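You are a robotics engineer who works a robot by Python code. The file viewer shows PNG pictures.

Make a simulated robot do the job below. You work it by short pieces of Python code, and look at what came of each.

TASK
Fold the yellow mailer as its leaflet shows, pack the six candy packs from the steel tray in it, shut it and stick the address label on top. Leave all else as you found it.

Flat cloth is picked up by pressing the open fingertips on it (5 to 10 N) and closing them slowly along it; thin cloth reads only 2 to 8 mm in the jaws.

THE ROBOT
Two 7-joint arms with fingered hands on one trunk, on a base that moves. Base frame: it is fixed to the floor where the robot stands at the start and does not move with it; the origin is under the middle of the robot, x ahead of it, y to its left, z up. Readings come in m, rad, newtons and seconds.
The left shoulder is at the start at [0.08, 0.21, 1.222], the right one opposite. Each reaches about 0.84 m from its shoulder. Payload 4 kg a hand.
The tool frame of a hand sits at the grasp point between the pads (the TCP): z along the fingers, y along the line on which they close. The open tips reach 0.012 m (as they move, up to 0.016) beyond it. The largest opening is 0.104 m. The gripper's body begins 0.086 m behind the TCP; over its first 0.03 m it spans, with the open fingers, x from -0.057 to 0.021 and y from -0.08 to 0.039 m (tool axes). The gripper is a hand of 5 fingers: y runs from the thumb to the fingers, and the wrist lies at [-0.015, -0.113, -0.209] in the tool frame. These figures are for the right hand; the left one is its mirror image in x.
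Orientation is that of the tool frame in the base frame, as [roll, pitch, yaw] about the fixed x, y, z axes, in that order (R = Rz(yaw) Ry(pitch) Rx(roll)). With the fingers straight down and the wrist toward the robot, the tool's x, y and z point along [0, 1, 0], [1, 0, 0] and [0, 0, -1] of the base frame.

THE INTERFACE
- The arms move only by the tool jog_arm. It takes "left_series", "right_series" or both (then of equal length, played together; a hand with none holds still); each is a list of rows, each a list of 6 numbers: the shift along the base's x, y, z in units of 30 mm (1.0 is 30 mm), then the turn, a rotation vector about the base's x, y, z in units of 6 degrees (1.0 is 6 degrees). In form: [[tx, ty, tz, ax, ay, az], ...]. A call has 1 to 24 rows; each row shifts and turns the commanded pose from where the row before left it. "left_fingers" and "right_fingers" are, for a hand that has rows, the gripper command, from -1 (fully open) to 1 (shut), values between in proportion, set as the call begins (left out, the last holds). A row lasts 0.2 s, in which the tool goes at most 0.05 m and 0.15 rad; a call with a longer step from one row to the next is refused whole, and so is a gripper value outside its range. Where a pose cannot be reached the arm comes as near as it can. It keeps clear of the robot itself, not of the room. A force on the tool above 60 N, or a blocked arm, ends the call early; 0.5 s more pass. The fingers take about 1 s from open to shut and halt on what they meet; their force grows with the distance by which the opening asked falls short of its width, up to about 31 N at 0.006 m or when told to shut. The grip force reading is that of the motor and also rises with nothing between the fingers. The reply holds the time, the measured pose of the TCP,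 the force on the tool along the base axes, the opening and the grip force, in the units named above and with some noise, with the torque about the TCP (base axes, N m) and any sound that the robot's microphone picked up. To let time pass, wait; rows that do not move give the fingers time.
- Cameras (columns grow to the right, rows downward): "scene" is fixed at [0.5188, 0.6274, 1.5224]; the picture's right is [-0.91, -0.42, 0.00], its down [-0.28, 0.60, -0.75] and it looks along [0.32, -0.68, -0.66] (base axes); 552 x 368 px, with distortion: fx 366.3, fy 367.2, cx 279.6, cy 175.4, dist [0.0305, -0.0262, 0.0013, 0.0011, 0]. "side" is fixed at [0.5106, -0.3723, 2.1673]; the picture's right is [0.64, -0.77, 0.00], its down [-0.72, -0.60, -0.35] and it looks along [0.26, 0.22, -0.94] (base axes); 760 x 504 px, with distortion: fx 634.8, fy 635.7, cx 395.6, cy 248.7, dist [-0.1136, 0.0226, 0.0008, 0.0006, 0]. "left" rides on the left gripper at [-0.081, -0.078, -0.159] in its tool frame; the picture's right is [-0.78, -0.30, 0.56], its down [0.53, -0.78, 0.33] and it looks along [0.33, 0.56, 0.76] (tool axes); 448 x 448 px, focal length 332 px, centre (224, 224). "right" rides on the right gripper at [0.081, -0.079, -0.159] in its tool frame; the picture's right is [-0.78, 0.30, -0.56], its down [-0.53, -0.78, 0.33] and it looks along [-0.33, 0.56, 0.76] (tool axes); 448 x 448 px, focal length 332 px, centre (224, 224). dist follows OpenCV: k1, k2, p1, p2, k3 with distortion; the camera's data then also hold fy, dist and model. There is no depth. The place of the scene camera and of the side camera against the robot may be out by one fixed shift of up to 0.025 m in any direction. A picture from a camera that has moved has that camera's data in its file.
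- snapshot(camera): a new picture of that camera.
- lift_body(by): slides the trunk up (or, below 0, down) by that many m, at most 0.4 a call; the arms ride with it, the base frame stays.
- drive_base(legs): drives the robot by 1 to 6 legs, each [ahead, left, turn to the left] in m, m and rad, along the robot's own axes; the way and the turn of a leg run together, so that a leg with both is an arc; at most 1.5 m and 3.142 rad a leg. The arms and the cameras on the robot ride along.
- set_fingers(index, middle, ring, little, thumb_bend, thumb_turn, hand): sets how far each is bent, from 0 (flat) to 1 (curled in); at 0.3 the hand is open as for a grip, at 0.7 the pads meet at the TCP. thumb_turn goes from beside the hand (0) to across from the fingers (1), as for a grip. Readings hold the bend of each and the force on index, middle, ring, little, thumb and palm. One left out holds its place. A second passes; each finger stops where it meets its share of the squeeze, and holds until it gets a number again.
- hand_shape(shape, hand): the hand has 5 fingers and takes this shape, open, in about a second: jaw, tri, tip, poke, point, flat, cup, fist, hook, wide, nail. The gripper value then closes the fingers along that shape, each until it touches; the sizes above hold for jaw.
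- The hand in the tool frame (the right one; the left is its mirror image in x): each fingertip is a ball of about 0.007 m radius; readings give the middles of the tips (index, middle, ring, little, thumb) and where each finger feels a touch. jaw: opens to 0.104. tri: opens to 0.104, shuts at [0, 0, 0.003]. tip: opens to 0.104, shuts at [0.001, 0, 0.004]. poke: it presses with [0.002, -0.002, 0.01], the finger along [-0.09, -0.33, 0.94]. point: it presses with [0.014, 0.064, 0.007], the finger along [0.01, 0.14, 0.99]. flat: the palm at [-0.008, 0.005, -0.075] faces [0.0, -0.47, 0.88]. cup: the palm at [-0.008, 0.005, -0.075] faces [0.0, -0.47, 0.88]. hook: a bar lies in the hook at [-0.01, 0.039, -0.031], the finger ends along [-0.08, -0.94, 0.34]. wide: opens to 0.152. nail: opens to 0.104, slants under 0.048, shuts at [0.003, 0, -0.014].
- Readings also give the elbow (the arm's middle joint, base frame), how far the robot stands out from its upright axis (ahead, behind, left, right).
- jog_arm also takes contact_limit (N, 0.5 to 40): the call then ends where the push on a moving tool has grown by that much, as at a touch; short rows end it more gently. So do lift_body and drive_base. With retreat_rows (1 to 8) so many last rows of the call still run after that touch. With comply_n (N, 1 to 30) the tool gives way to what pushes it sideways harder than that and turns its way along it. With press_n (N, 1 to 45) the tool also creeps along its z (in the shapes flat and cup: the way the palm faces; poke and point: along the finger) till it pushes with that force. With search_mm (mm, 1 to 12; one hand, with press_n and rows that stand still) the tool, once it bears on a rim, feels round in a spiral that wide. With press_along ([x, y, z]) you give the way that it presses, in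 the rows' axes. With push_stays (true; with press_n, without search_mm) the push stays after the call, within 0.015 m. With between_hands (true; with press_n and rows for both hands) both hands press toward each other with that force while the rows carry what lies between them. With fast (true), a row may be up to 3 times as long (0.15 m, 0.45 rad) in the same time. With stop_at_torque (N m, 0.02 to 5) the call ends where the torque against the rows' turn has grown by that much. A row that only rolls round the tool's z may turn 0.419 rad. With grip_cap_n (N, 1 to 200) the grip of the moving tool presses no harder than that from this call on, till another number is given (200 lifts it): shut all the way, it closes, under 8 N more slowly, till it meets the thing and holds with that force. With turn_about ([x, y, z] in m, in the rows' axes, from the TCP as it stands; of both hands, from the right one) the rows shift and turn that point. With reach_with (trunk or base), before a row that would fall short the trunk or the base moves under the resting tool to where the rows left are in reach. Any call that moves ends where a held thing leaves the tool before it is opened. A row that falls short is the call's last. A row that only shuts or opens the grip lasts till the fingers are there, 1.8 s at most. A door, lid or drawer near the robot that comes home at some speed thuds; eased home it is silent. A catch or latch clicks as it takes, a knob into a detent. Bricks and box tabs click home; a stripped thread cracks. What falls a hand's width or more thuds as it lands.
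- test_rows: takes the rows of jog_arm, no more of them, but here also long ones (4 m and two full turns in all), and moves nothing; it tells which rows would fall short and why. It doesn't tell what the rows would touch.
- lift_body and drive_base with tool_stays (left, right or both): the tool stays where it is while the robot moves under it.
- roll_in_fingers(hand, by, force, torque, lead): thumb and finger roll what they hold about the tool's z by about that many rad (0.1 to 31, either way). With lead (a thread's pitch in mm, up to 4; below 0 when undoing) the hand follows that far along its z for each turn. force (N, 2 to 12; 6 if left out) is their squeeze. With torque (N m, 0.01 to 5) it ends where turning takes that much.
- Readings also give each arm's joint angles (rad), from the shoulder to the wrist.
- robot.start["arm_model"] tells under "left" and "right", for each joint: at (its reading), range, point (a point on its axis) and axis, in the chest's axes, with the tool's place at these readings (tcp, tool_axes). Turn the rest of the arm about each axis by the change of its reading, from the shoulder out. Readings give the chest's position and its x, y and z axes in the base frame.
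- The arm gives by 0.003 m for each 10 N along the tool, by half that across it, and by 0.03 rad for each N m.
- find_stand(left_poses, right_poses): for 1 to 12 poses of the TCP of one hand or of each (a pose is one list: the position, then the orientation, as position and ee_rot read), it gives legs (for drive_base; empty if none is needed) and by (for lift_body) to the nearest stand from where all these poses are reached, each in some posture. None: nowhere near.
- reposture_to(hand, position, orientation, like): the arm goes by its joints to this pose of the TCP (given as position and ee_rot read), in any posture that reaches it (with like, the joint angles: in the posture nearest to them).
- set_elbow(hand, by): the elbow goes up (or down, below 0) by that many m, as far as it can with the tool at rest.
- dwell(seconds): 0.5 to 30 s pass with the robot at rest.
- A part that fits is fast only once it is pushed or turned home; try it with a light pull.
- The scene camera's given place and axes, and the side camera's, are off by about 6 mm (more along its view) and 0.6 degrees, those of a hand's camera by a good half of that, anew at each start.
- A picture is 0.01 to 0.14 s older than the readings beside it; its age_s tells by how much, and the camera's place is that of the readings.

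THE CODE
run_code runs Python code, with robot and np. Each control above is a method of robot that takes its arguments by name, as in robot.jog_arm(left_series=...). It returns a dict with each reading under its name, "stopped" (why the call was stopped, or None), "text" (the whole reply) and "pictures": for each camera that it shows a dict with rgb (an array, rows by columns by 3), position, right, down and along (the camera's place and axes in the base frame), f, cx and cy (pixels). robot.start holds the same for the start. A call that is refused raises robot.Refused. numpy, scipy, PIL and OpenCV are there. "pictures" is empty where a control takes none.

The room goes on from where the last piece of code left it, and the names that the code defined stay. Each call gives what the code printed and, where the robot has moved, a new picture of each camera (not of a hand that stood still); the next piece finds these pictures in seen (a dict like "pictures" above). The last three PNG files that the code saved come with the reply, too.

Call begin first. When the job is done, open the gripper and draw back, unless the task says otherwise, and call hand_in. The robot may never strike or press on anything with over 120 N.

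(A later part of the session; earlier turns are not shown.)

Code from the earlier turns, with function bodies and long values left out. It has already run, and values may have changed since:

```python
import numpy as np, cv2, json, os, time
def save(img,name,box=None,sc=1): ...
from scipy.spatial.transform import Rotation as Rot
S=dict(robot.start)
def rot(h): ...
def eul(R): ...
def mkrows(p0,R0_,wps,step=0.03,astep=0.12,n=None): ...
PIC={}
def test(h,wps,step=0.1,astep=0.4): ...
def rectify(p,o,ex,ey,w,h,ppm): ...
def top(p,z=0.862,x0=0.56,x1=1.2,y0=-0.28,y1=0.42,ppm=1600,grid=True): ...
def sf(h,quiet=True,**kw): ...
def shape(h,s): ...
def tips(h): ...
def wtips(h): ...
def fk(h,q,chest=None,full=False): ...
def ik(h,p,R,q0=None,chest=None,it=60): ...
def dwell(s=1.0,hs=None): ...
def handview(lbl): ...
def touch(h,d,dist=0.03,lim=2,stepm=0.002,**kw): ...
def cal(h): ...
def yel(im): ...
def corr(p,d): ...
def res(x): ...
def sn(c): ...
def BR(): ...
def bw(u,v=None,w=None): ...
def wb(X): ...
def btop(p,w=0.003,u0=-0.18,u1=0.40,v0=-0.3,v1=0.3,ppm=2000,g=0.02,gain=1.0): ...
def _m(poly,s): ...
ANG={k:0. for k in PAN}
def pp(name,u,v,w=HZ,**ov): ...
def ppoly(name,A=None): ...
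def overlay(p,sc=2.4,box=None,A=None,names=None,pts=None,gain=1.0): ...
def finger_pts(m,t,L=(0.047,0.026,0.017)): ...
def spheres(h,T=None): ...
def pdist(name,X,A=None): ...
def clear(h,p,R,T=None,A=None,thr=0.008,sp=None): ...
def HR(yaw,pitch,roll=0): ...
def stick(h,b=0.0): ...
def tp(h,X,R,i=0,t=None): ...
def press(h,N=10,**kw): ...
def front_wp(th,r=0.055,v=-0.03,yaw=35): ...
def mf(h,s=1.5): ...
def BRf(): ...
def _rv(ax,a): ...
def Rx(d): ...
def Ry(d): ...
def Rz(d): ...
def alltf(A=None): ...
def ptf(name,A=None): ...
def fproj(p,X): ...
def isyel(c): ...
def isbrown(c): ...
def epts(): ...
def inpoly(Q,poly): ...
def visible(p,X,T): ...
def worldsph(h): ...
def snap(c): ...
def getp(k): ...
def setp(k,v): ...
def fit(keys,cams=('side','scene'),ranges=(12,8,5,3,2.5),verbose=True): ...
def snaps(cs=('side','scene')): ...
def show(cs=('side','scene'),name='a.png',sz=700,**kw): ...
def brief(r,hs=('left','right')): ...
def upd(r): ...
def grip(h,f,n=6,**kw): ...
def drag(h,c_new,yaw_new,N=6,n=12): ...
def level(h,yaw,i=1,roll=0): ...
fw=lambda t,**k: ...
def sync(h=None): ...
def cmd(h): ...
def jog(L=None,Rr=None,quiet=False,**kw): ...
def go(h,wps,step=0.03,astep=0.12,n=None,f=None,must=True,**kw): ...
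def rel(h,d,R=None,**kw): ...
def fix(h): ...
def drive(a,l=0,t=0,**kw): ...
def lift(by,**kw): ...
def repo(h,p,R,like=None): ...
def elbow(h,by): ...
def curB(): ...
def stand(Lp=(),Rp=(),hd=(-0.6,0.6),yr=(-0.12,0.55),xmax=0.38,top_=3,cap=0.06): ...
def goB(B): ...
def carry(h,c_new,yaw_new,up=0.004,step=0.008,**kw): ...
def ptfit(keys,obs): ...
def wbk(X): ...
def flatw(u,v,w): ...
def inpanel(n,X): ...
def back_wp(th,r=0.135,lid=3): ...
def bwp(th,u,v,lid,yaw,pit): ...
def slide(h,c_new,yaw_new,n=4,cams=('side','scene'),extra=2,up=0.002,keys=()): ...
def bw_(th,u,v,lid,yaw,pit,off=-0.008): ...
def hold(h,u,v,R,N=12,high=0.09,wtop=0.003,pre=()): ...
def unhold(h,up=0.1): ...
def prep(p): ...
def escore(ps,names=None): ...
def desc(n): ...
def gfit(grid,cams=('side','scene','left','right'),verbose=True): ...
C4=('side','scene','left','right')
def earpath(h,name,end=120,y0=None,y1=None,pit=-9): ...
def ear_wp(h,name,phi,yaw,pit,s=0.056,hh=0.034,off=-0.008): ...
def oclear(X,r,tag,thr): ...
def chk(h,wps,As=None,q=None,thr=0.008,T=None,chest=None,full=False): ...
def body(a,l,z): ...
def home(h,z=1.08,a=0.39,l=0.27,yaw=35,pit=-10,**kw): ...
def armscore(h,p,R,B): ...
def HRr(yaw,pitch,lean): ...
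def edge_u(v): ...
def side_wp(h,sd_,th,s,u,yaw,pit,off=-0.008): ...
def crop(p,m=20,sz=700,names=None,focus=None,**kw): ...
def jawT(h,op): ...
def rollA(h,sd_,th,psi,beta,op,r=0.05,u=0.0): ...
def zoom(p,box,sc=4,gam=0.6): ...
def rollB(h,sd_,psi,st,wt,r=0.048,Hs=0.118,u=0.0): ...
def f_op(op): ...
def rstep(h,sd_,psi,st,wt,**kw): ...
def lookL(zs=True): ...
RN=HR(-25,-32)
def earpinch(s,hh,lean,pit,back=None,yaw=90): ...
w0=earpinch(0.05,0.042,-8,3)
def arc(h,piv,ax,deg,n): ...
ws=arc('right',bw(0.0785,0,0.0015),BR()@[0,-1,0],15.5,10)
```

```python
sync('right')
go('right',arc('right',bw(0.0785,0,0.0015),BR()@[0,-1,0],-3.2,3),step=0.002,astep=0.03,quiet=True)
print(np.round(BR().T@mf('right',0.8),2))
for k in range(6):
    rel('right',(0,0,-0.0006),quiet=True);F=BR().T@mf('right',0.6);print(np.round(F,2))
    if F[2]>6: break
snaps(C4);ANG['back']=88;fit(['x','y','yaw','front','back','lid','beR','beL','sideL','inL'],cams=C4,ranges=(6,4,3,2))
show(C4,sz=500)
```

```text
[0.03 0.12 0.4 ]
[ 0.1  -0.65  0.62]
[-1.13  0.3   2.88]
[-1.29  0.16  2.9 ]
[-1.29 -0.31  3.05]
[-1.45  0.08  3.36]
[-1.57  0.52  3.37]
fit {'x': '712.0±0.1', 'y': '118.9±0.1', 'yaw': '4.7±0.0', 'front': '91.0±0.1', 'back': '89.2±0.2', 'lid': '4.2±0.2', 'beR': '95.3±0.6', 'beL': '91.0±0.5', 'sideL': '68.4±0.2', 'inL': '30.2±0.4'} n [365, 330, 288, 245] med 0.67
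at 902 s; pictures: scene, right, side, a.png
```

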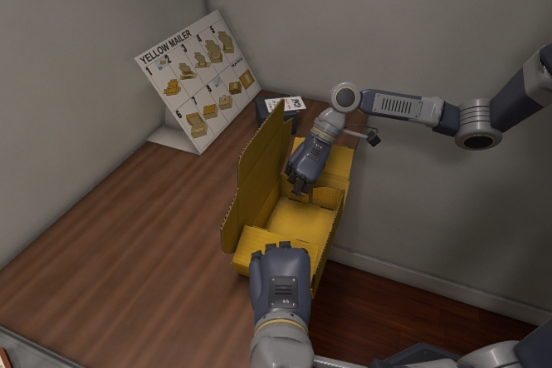

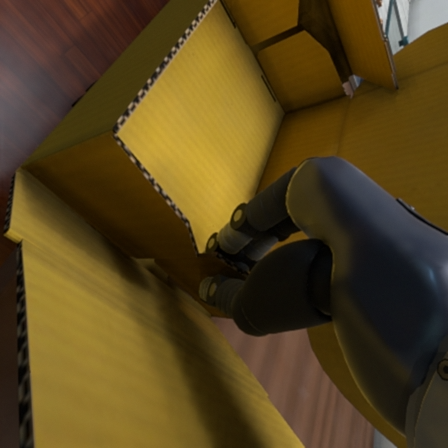

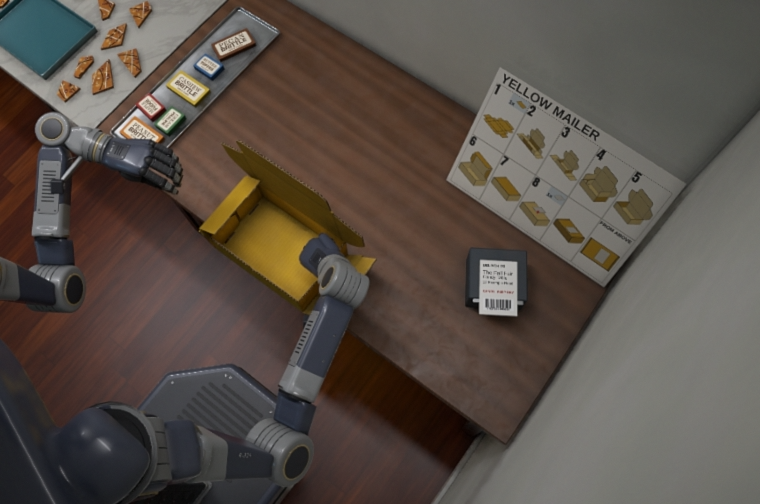

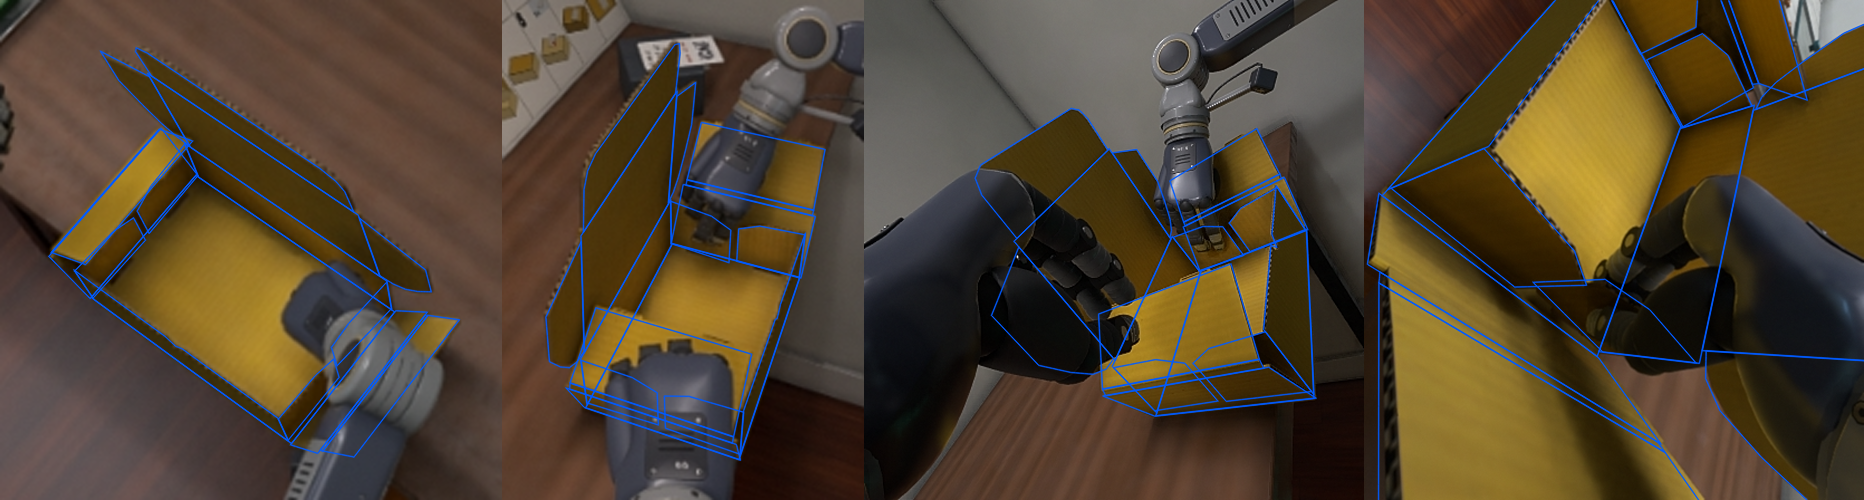

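```python
op=0.104;U=-0.008
W=[(bw(-0.03,0.19,0.16),HR(-90,-42))];As=[{}]
for th,psi,b in [(69,50,-42),(69,72,-40),(76,76,-37),(82,80,-35),(86,84,-33)]:
    w,A=rollA('left','L',th,psi,b,op,u=U);A['spL']=43;A['inL']=max(psi,73)-43;W.append(w);As.append(A)
    print(np.round(wb(w[0]+jawT('left',op)@w[1].T)[[1,4]],3).tolist())
chk('left',W,As,T=jawT('left',op),thr=0.012)
SB=[(90,.140,.043),(100,.135,.042),(110,.134,.041),(120,.133,.04),(135,.133,.036),(150,.132,.032),(165,.131,.028),(180,.131,.0255)]
for psi,st,wt in SB:
    w,o,b=rollB('left','L',psi,st,wt,u=U);print(psi,round(o,3),round(b),end=' ')
    chk('left',[w],[{'sideL':89,'spL':psi/2,'inL':psi/2}],T=jawT('left',o),thr=0.006)
```

```text
[[-0.008, 0.132, 0.124], [-0.019, 0.221, 0.046]]
[[-0.008, 0.114, 0.114], [-0.019, 0.205, 0.039]]
[[-0.008, 0.097, 0.11], [-0.019, 0.193, 0.039]]
[[-0.008, 0.084, 0.103], [-0.019, 0.182, 0.036]]
[[-0.008, 0.076, 0.097], [-0.019, 0.176, 0.033]]
0 [0.667 0.306 1.02 ]  q4 1.1 q6 -2.0 {}
1 [0.678 0.295 0.948]  q4 0.8 q6 -1.9 {}
2 [0.68  0.279 0.939]  q4 0.9 q6 -1.9 {'inL': 'index3:2'}
3 [0.681 0.264 0.937]  q4 0.9 q6 -1.8 {'inL': 'index3:0'}
4 [0.682 0.252 0.932]  q4 1.0 q6 -1.8 {'inL': 'index3:0'}
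5 [0.683 0.245 0.928]  q4 1.0 q6 -1.8 {'inL': 'index3:0'}
90 0.066 -30 0 [0.684 0.224 0.927]  q4 1.0 q6 -1.7 {'inL': 'index3:-5'}
100 0.059 -27 0 [0.685 0.221 0.922]  q4 1.1 q6 -1.7 {'sideL': 'thumb3:4', 'inL': 'index3:-4'}
110 0.054 -22 0 [0.685 0.22  0.918]  q4 1.1 q6 -1.7 {'sideL': 'thumb3:3', 'inL': 'index3:-4'}
120 0.049 -17 0 [0.685 0.221 0.913]  q4 1.1 q6 -1.7 {'sideL': 'thumb3:2', 'inL': 'middle3:-3'}
135 0.041 -12 0 [0.684 0.223 0.906]  q4 1.2 q6 -1.7 {'sideL': 'thumb3:2', 'inL': 'index3:-2'}
150 0.031 -8 0 [0.684 0.227 0.899]  q4 1.2 q6 -1.6 {'sideL': 'thumb3:1', 'inL': 'index3:-2'}
165 0.019 -6 0 [0.684 0.232 0.894]  q4 1.2 q6 -1.6 {'feL': 'thumb3:5', 'sideL': 'thumb3:0', 'inL': 'middle3:-2'}
180 0.007 -5 0 [0.683 0.238 0.89 ]  q4 1.2 q6 -1.6 {'feL': 'middle3:-1', 'beL': 'little3:-2', 'sideL': 'thumb3:0', 'inL': 'little3:-3'}
at 902 s; pictures: none, as the robot has not moved
```

```python
def rep(h,tag='',r=None):
    dwell(0.5);T=wb(wtips(h));o='right' if h=='left' else 'left'
    print(tag,'op %.3f'%S[h+'_gripper_width'],'F',np.round(BR().T@S[h+'_mean force'],1),'Fo',np.round(BR().T@S[o+'_mean force'],1),S[h+'_finger forces'],'mid',np.round(T[1,1:],4),'th',np.round(T[4,1:],4))
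    for l in ((r['text'] if r else '')+'\n'+S['text']).split('\n'):
        if any(k in l.lower() for k in('click','sound','heard','thud','crack')): print('  >>',l)
    return np.linalg.norm(S[h+'_mean force'])
go('left',W[:1],f=-1,quiet=True);dwell(1.0);fix('left')
go('left',W[1:2],step=0.008,quiet=True);rep('left')
for w in W[2:]:
    r=go('left',w,step=0.003,astep=0.03,quiet=True)
    if rep('left','',r)>7: break
snaps(C4);ANG.update(sideL=84,inL=41);fit(['x','y','yaw','front','back','lid','feL','beL','sideL','inL'],cams=C4,ranges=(8,6,4,3,2))
show(C4,sz=500)
```

```text
op 0.101 F [ 0.  -0.1  0. ] Fo [-0.   0.   2.4] [0.1, 0.0, 0.0, 0.1, 0.1, 0.1] mid [0.1333 0.1268] th [0.2228 0.0482]
 op 0.101 F [0.2 0.1 0.1] Fo [ 0.3 -0.6  2.2] [0.0, 0.0, 0.1, 0.0, 0.0, 0.1] mid [0.1153 0.1178] th [0.2074 0.0423]
 op 0.101 F [ 0.1  0.1 -0.1] Fo [ 0.4 -0.9  2.9] [0.0, 0.1, 0.1, 0.1, 0.0, 0.0] mid [0.1   0.113] th [0.1957 0.0421]
 op 0.102 F [-0.1 -0.1  0.5] Fo [ 0.4 -1.1  2.9] [0.0, 0.5, 0.1, 0.1, 0.0, 0.0] mid [0.0844 0.1041] th [0.1838 0.038 ]
 op 0.102 F [0.  0.2 0.7] Fo [ 0.6 -0.7  2.3] [0.0, 0.6, 0.0, 0.0, 0.0, 0.1] mid [0.0766 0.0998] th [0.1777 0.0358]
fit {'x': '712.4±0.1', 'y': '118.6±0.2', 'yaw': '5.0±0.0', 'front': '91.1±0.1', 'back': '90.3±0.2', 'lid': '4.3±0.2', 'feL': '91.5±1.1', 'beL': '88.1±0.8', 'sideL': '86.7±0.2', 'inL': '35.5±0.4'} n [309, 344, 144, 213] med 0.72
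at 916 s; pictures: scene, left, side, a.png
```

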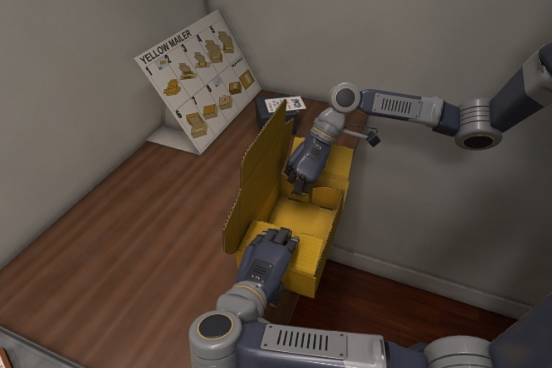

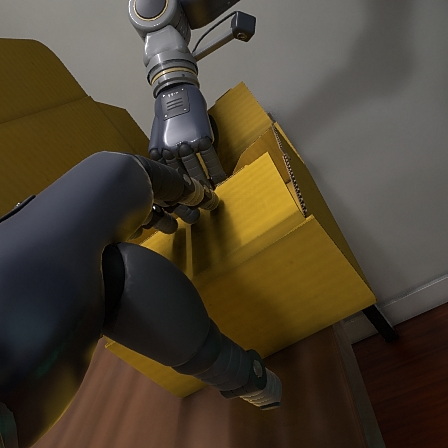

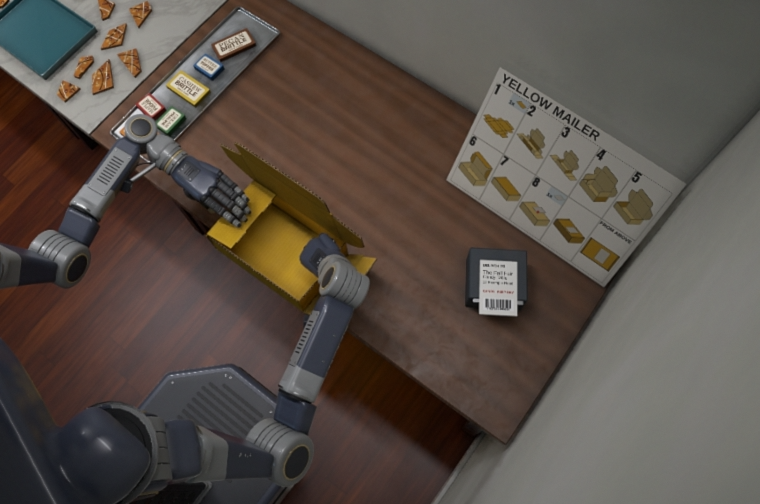

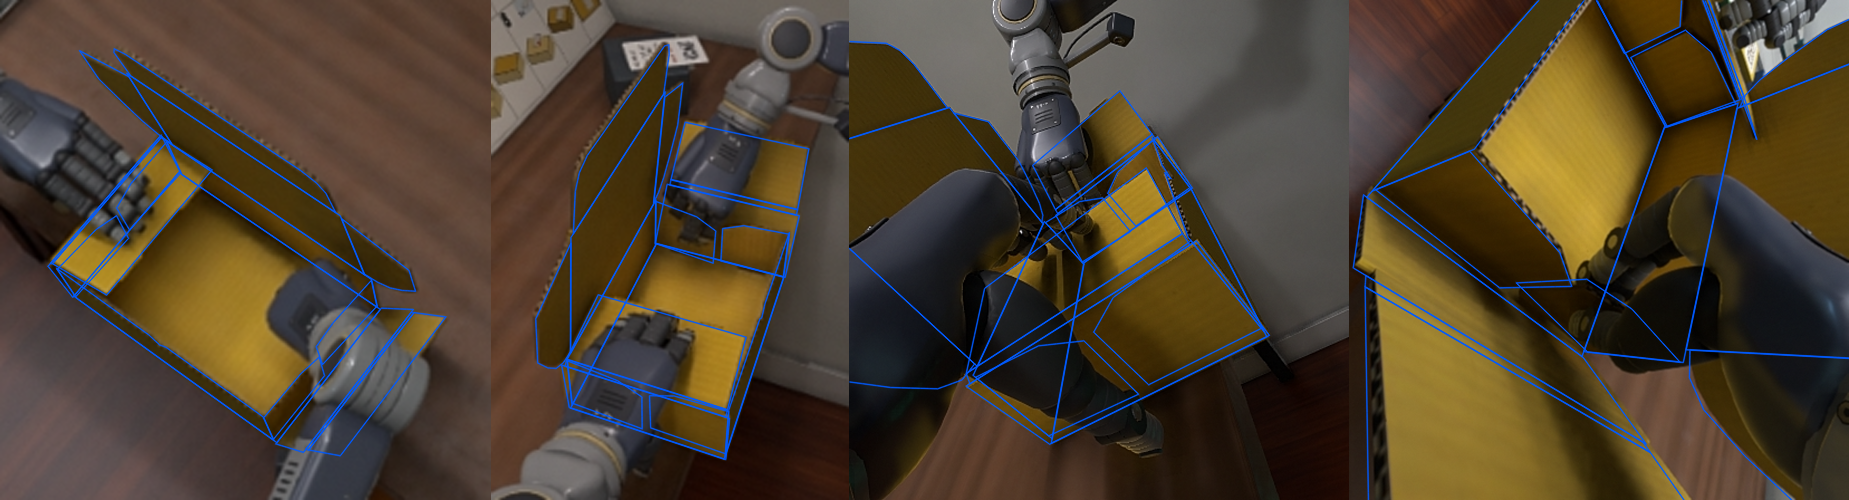

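```python
def rstep(h,sd_,psi,st,wt,cap=14,**kw):
    w,op,beta=rollB(h,sd_,psi,st,wt,**kw)
    r=go(h,w,step=0.002,astep=0.03,f=f_op(op),quiet=True,grip_cap_n=cap,contact_limit=7)
    F=rep(h,'%d (%.3f)'%(psi,op),r)
    return F<8 and not r['bad']
for psi,st,wt in [(78,.165,.040),(82,.152,.042),(87,.143,.043),(93,.138,.043),(100,.135,.042),(110,.134,.041)]:
    if not rstep('left','L',psi,st,wt,u=U): break
snaps(C4);ANG.update(sideL=88,spL=55,inL=psi-55);fit(['x','y','yaw','front','back','lid','feL','beL','sideL','inL'],cams=C4,ranges=(8,6,4,3,2))
show(C4,sz=500)
```

```text
78 (0.092) op 0.090 F [0.4 0.1 0. ] Fo [ 0.6 -0.8  2.6] [0.2, 0.5, 0.1, 0.0, 0.1, 0.0] mid [0.0739 0.0974] th [0.1658 0.0433]
82 (0.079) op 0.077 F [-0.1  0.   0.7] Fo [ 0.6 -0.8  2.3] [0.0, 0.5, 0.0, 0.1, 0.0, 0.0] mid [0.0739 0.0937] th [0.1531 0.0462]
87 (0.070) op 0.070 F [-0.4  0.   1.2] Fo [ 0.8 -0.6  2. ] [0.0, 0.6, 0.0, 0.1, 0.0, 0.0] mid [0.0708 0.0893] th [0.1447 0.0454]
93 (0.063) op 0.063 F [-0.2  0.3  1.3] Fo [ 0.8 -0.2  2.2] [0.1, 1.0, 0.0, 0.1, 0.0, 0.1] mid [0.0704 0.0845] th [0.139  0.0477]
100 (0.059) op 0.060 F [0.3 0.1 1.2] Fo [ 1.2 -0.7  2.5] [0.1, 1.2, 0.0, 0.1, 0.0, 0.0] mid [0.0697 0.0765] th [0.1366 0.0436]
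110 (0.054) op 0.054 F [ 0.4 -0.2  1.5] Fo [ 0.1 -0.4  2.4] [0.2, 1.2, 0.0, 0.0, 0.1, 0.0] mid [0.0694 0.0709] th [0.1332 0.0455]
fit {'x': '711.9±0.1', 'y': '118.9±0.2', 'yaw': '5.1±0.0', 'front': '91.3±0.1', 'back': '90.3±0.2', 'lid': '4.2±0.2', 'feL': '93.9±1.9', 'beL': '93.2±1.4', 'sideL': '89.7±0.3', 'inL': '52.5±0.6'} n [305, 316, 170, 188] med 0.73
at 926 s; pictures: scene, left, side, a.png
```

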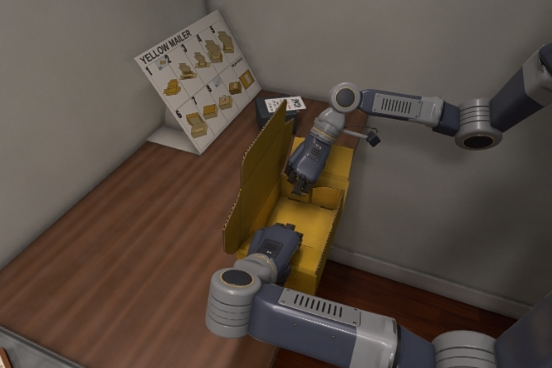

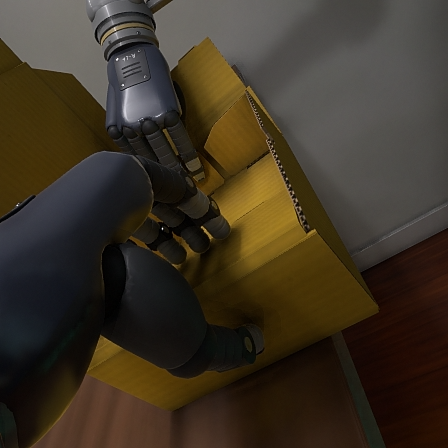

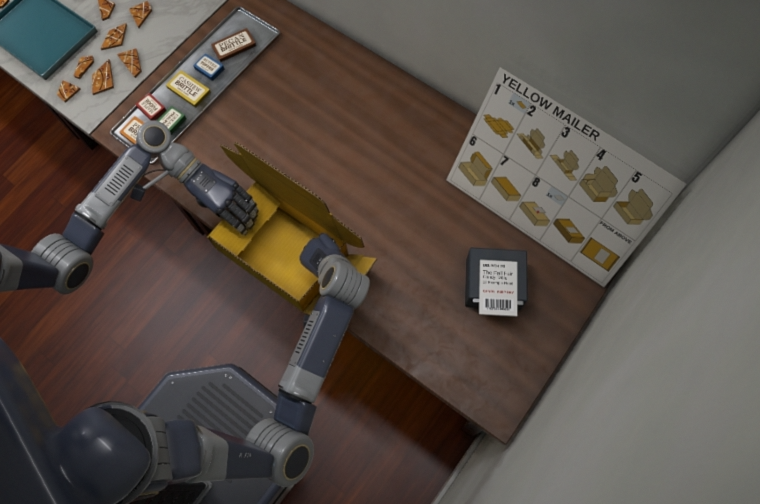

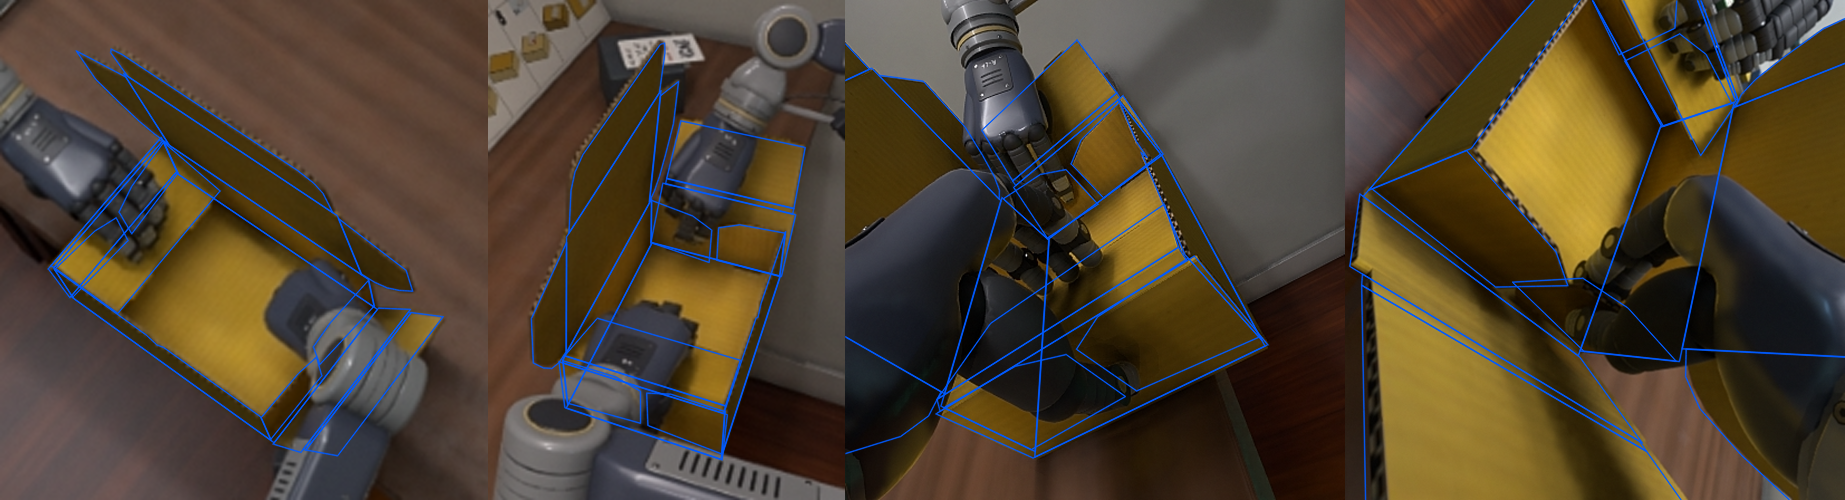

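```python
for psi,st,wt in [(120,.134,.04),(132,.1335,.037),(144,.133,.034),(156,.1325,.031),(166,.132,.028)]:
    if not rstep('left','L',psi,st,wt,u=U): break
snaps(C4);ANG.update(sideL=89,spL=80,inL=psi-80);fit(['x','y','yaw','front','back','lid','sideL','inL'],cams=C4,ranges=(8,6,4,3,2))
show(C4,sz=500)
```

```text
120 (0.050) op 0.050 F [ 0.2 -0.5  1.5] Fo [1.2 0.2 2. ] [0.5, 1.3, 0.1, 0.0, 0.0, 0.1] mid [0.0732 0.0615] th [0.1367 0.0433]
132 (0.043) op 0.039 F [-0.3  0.9  2.4] Fo [ 1.  -0.1  2.5] [0.7, 0.3, 0.4, 0.0, 1.3, 0.1] mid [0.0789 0.0531] th [0.1309 0.0425]
144 (0.036) op 0.035 F [ 0.5 -0.4  2. ] Fo [ 0.  -0.3  2. ] [0.3, 1.2, 0.1, 0.1, 0.1, 0.1] mid [0.0854 0.0439] th [0.1326 0.0391]
156 (0.027) op 0.025 F [-0.5 -0.1  1.9] Fo [ 0.9 -1.1  2.5] [0.9, 0.7, 0.1, 0.1, 0.1, 0.0] mid [0.0921 0.0379] th [0.1291 0.0349]
166 (0.019) op 0.018 F [-0.  -1.1  2.2] Fo [-0.2 -0.5  2.5] [1.2, 0.5, 0.1, 0.3, 0.3, 0.0] mid [0.0998 0.0334] th [0.1287 0.0327]
fit {'x': '711.0±0.1', 'y': '116.2±0.2', 'yaw': '5.2±0.0', 'front': '90.9±0.1', 'back': '90.2±0.2', 'lid': '4.7±0.2', 'sideL': '89.9±0.3', 'inL': '86.1±0.5'} n [299, 240, 154, 165] med 0.64
at 935 s; pictures: scene, left, side, a.png
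```

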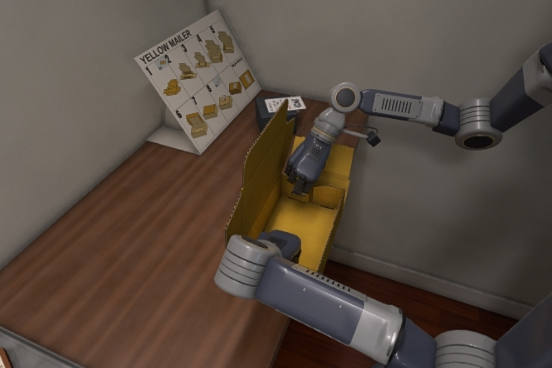

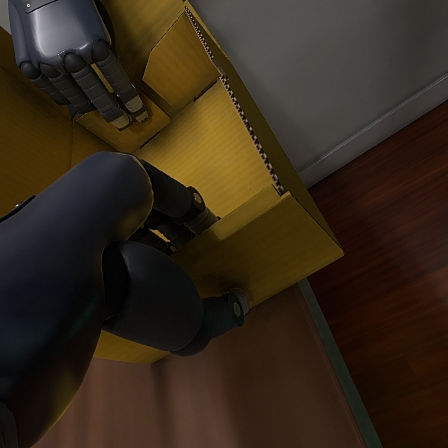

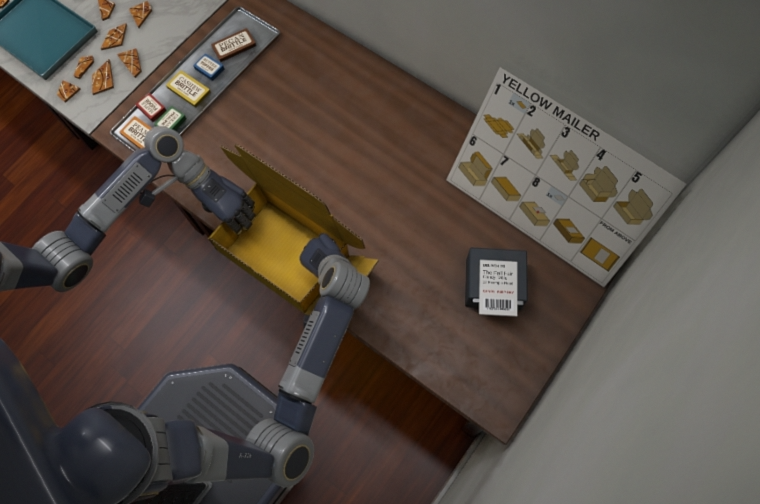

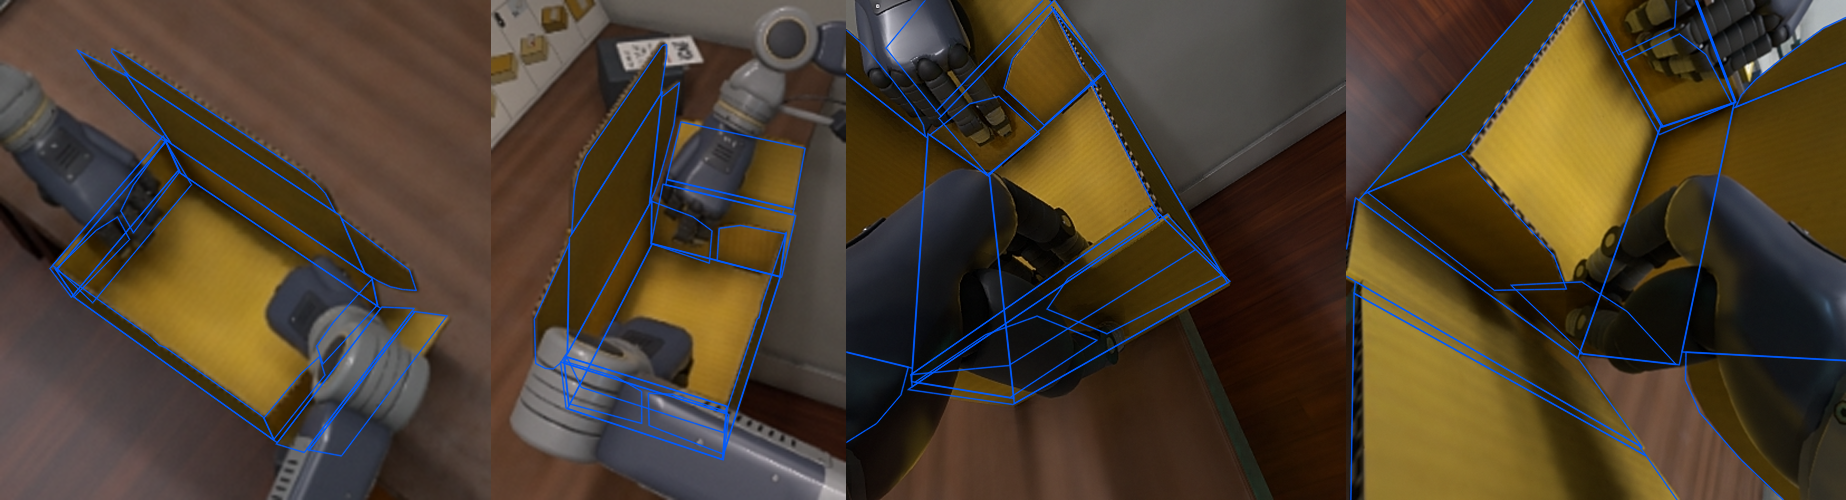

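```python
for psi,st,wt in [(173,.132,.026),(180,.1315,.0255)]:
    if not rstep('left','L',psi,st,wt,u=U): break
r=grip('left',1,n=8,grip_cap_n=18);rep('left','sq',r);print(r['text'])
snaps(C4);ANG.update(sideL=90,spL=90,inL=90);fit(['x','y','yaw','front','back','lid','sideL'],cams=C4,ranges=(6,4,3,2))
show(C4,sz=500)
save(zoom(PIC['right'],(150,0,400,180),5,0.55),'b.png')
```

```text
173 (0.013) op 0.015 F [0.2 2.  2.9] Fo [ 0.3 -0.9  2.2] [4.8, 2.2, 0.0, 0.8, 9.9, 0.1] mid [0.1053 0.0328] th [0.129  0.0332]
180 (0.007) op 0.013 F [ 0.9 -0.4  2.9] Fo [ 0.1 -0.6  2.2] [6.2, 3.3, 0.0, 1.1, 10.2, 0.0] mid [0.1083 0.0324] th [0.1299 0.0331]
t=939.1 L p=[0.6806 0.2354 0.8941] F=[0.6 0.1 2.7] w=0.0117 ff=[8.4, 4.4, 0.3, 1.8, 14.9, 0.0] 
sq op 0.012 F [0.7 0.1 2.6] Fo [-0.1 -0.5  2.3] [8.4, 4.5, 0.2, 1.8, 14.9, 0.1] mid [0.1093 0.032 ] th [0.1298 0.0321]
t: 939.1
left_position: [0.6806, 0.2354, 0.8941]
left_ee_rot: [3.049, 0.001, 0.081]
left_ft_force: [0.9, 0.5, 2.7]
left_mean force: [0.6, 0.09, 2.74]
left_moment: [0.0, -0.01, -0.09]
left_gripper_width: 0.0117
left_grasp_force: 18.1
left_shape: jaw
left_bend: [0.67, 0.67, 0.66, 0.68, 0.67, 1.0]
left_finger forces: [8.4, 4.4, 0.3, 1.8, 14.9, 0.0]
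left_fingertips: [[-0.0055, 0.0117, 0.0034], [0.011, 0.0119, 0.0032], [0.0277, 0.0131, -0.0009], [0.0426, 0.0121, -0.0124], [-0.0001, -0.0084, 0.0012]]
left_touch: [[-0.0061, 0.0064, 0.0036], [0.0107, 0.0068, 0.0027], -, [0.044, 0.0077, -0.0135], [0.0003, -0.0027, 0.0023]]
left_joint angles: [0.257, 0.476, -0.328, 1.215, 0.887, -1.595, -1.454]
left_elbow: [0.3859, 0.3695, 1.045]
right_position: [0.7516, 0.0028, 0.9012]
right_ee_rot: [-3.088, 0.355, -3.067]
right_ft_force: [0.6, -0.8, 2.4]
right_mean force: [-0.12, -0.47, 2.27]
right_moment: [0.03, -0.09, -0.01]
right_gripper_width: 0.0
right_grasp_force: 29.8
right_shape: tri
right_bend: [0.7, 0.71, 1.0, 1.0, 0.72, 1.0]
right_finger forces: [15.5, 13.5, 0.1, 0.0, 29.7, 0.0]
right_fingertips: [[0.0085, 0.0054, 0.0042], [-0.008, 0.0042, 0.0031], [-0.0244, -0.0033, -0.0664], [-0.0375, -0.0043, -0.0712], [0.0, -0.0076, 0.0034]]
right_touch: [[0.0105, 0.0007, 0.004], [-0.0081, 0.0011, 0.0031], -, -, [0.0008, -0.0035, 0.0032]]
right_joint angles: [0.682, 0.572, -0.953, 1.326, 0.991, -1.239, -1.522]
right_elbow: [0.4163, -0.1947, 1.0623]
left joints allow a turn about the tool's z of: [1.92, -4.538]
trunk travel left (down, up): [-0.695, 0.145]
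robot x, y, heading: [0.2059, 0.1099, 0.06]
stands out: [0.574, 0.27, 0.298, 0.386]
chest position: [0.2098, 0.1108, 1.32]
chest axes: [[0.9981, 0.0617, -0.0022], [-0.0617, 0.9981, 0.0003], [0.0022, -0.0002, 1.0]]
fit {'x': '710.4±0.1', 'y': '114.3±0.2', 'yaw': '5.7±0.0', 'front': '90.6±0.2', 'back': '90.4±0.2', 'lid': '4.4±0.2', 'sideL': '89.2±0.3'} n [312, 248, 141, 173] med 0.73
at 940 s; pictures: scene, left, side, a.png, b.png
```

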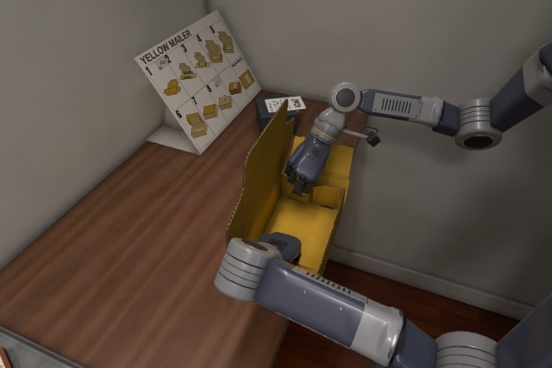

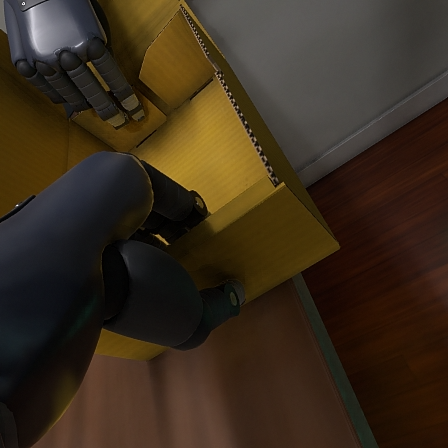

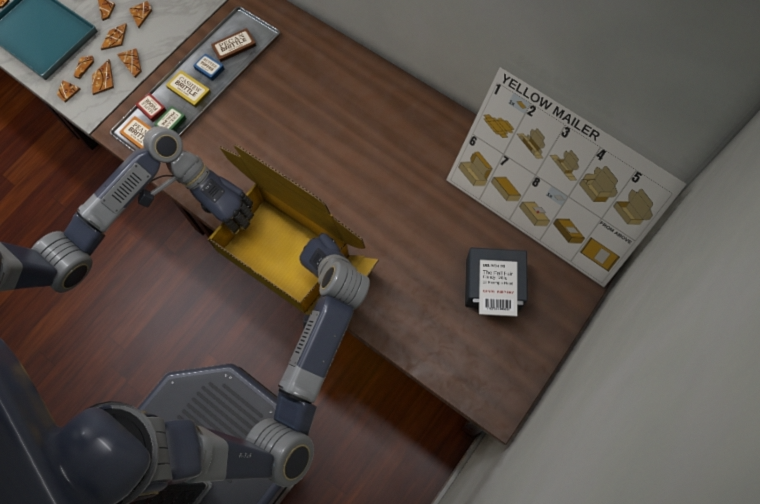

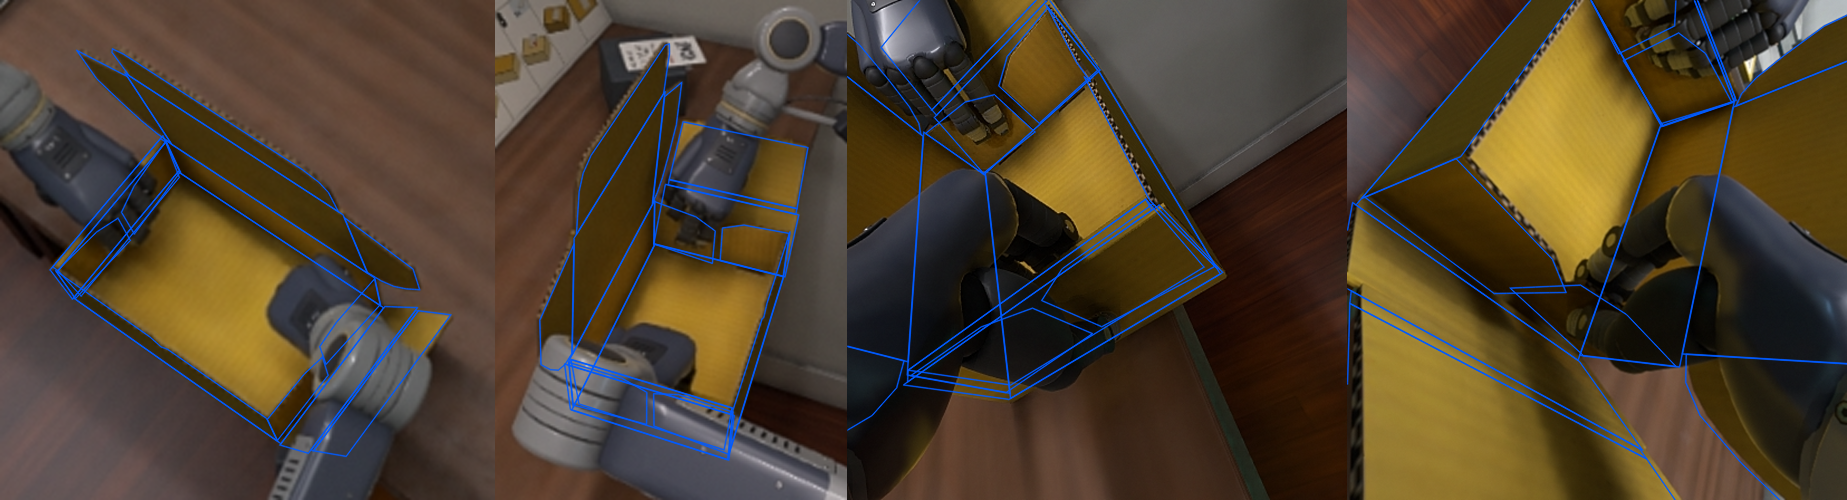

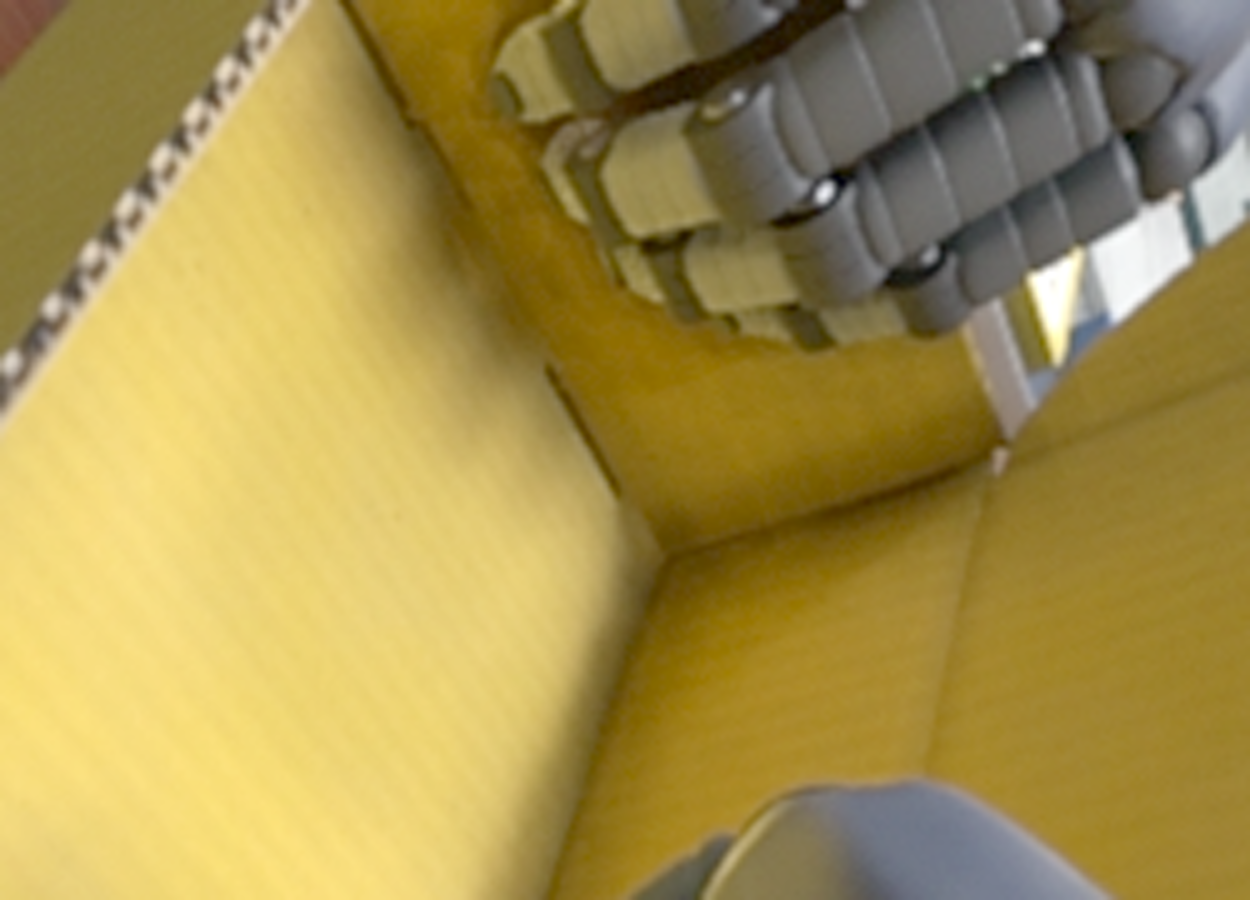

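```python
r=grip('left',1,n=8,grip_cap_n=200);rep('left','sq',r);print([l for l in r['text'].split('\n') if not l.startswith(('left_','right_'))], S['left_touch'])
snaps(C4);fit(['x','y','yaw','front','back','lid','sideL'],cams=C4,ranges=(6,4,3,2))
save(zoom(PIC['right'],(150,0,400,180),5,0.55),'b.png')
```

```text
t=941.4 L p=[0.6804 0.2354 0.8935] F=[-1.7  0.8  1.8] w=0.0092 ff=[16.0, 7.4, 1.5, 2.7, 26.9, 0.0] 
sq op 0.009 F [-2.1  1.   2. ] Fo [ 0.8 -1.1  2.5] [16.0, 7.3, 1.3, 3.4, 27.3, 0.0] mid [0.1115 0.032 ] th [0.1309 0.0316]
['t: 941.4', "left joints allow a turn about the tool's z of: [1.92, -4.538]", 'trunk travel left (down, up): [-0.695, 0.145]', 'robot x, y, heading: [0.2059, 0.1099, 0.06]', 'stands out: [0.574, 0.27, 0.298, 0.386]', 'chest position: [0.2088, 0.1113, 1.3195]', 'chest axes: [[0.9981, 0.0617, -0.002], [-0.0617, 0.9981, 0.0002], [0.002, 0.0, 1.0]]'] [[-0.0008, 0.0063, 0.0017], [0.0104, 0.0075, 0.0032], [0.028, 0.0063, -0.0012], [0.0443, 0.0067, -0.0125], [0.0013, -0.003, 0.001]]
fit {'x': '711.2±0.1', 'y': '114.1±0.2', 'yaw': '5.4±0.0', 'front': '90.8±0.1', 'back': '90.3±0.2', 'lid': '4.5±0.2', 'sideL': '88.9±0.3'} n [320, 246, 152, 179] med 0.66
at 942 s; pictures: scene, side, b.png
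```

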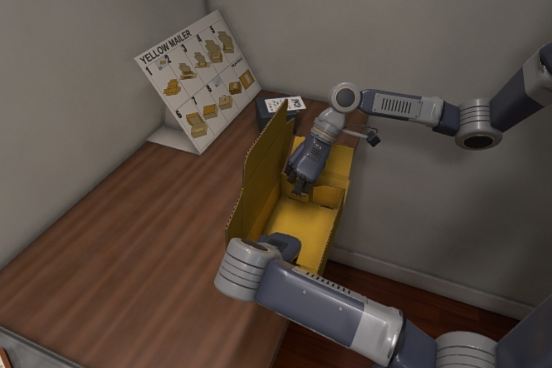

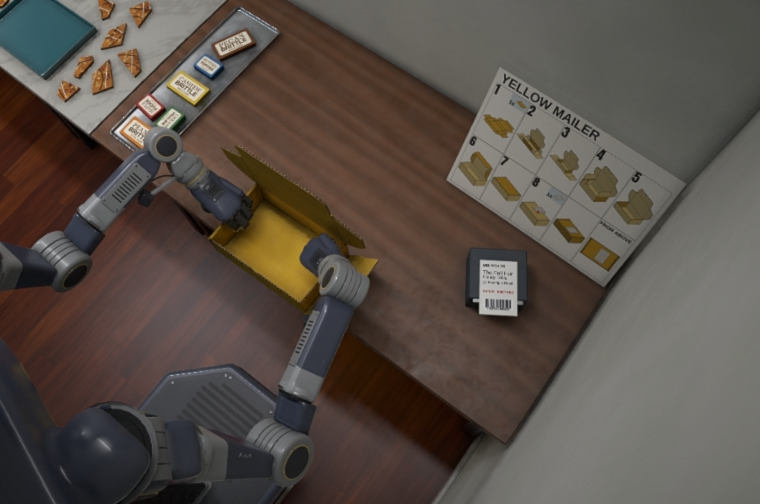

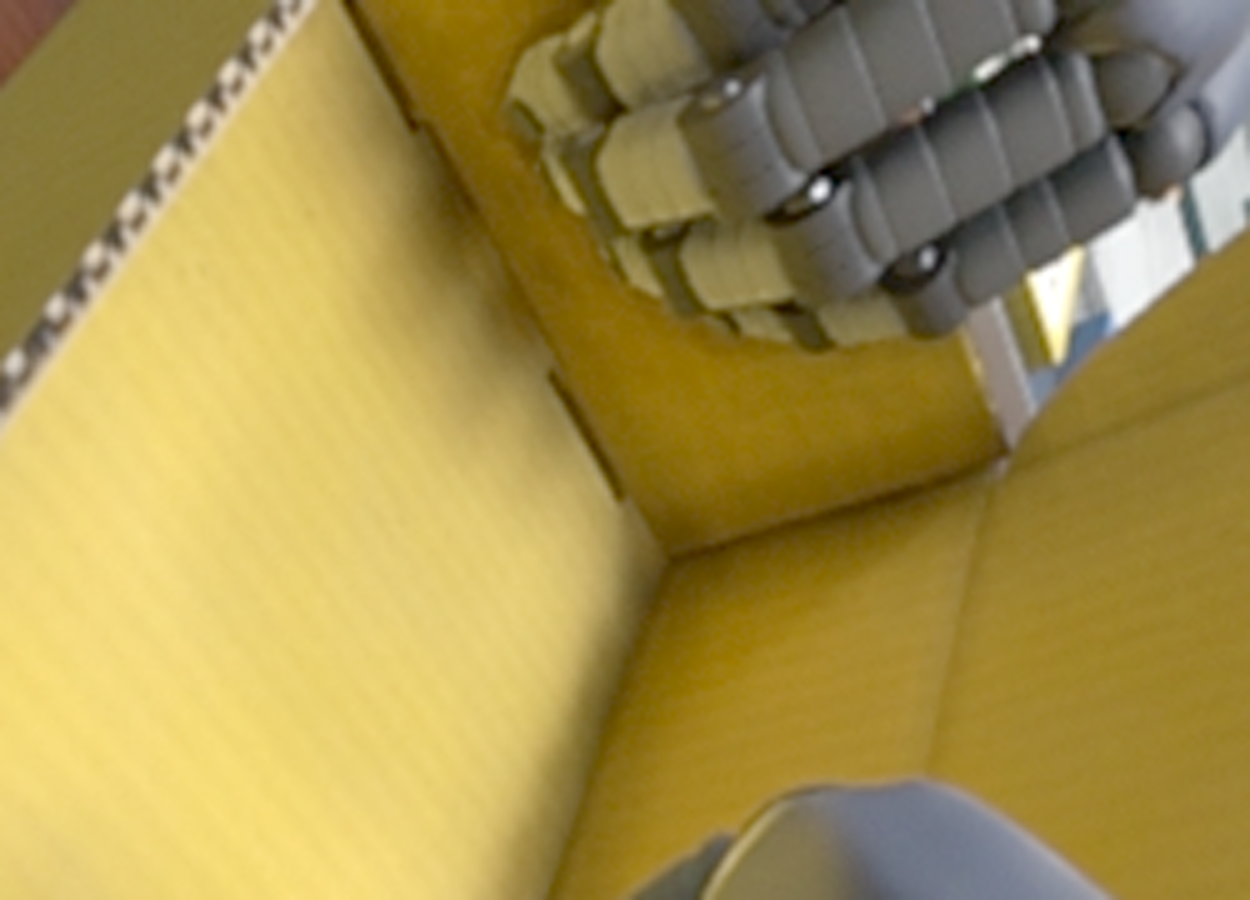

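```python
r=grip('left',f_op(0.02),n=6,grip_cap_n=30);rep('left','open',r)
snaps(C4)
save(zoom(PIC['right'],(150,0,400,180),5,0.55),'b.png')
save(zoom(PIC['left'],(140,130,380,330),5,0.6),'c.png')
print(list(r.keys()))
```

```text
t=943.9 L p=[0.6814 0.2343 0.8931] F=[-0.  -0.8  1.2] w=0.0203 ff=[1.3, 0.4, 0.0, 0.0, 0.1, 0.0] 
open op 0.021 F [ 0.8 -1.3  0.2] Fo [-0.2  0.2  2.4] [1.4, 0.4, 0.0, 0.1, 0.0, 0.1] mid [0.1059 0.0314] th [0.1373 0.0296]
['stopped', 'text', 't', 'left_position', 'left_ee_rot', 'left_ft_force', 'left_mean force', 'left_moment', 'left_gripper_width', 'left_grasp_force', 'left_shape', 'left_bend', 'left_finger forces', 'left_fingertips', 'left_touch', 'left_joint angles', 'left_elbow', 'right_position', 'right_ee_rot', 'right_ft_force', 'right_mean force', 'right_moment', 'right_gripper_width', 'right_grasp_force', 'right_shape', 'right_bend', 'right_finger forces', 'right_fingertips', 'right_touch', 'right_joint angles', 'right_elbow', "left joints allow a turn about the tool's z of", 'trunk travel left (down, up)', 'robot x, y, heading', 'stands out', 'chest position', 'chest axes', 'pictures', 'bad']
at 944 s; pictures: scene, left, side, b.png, c.png
```

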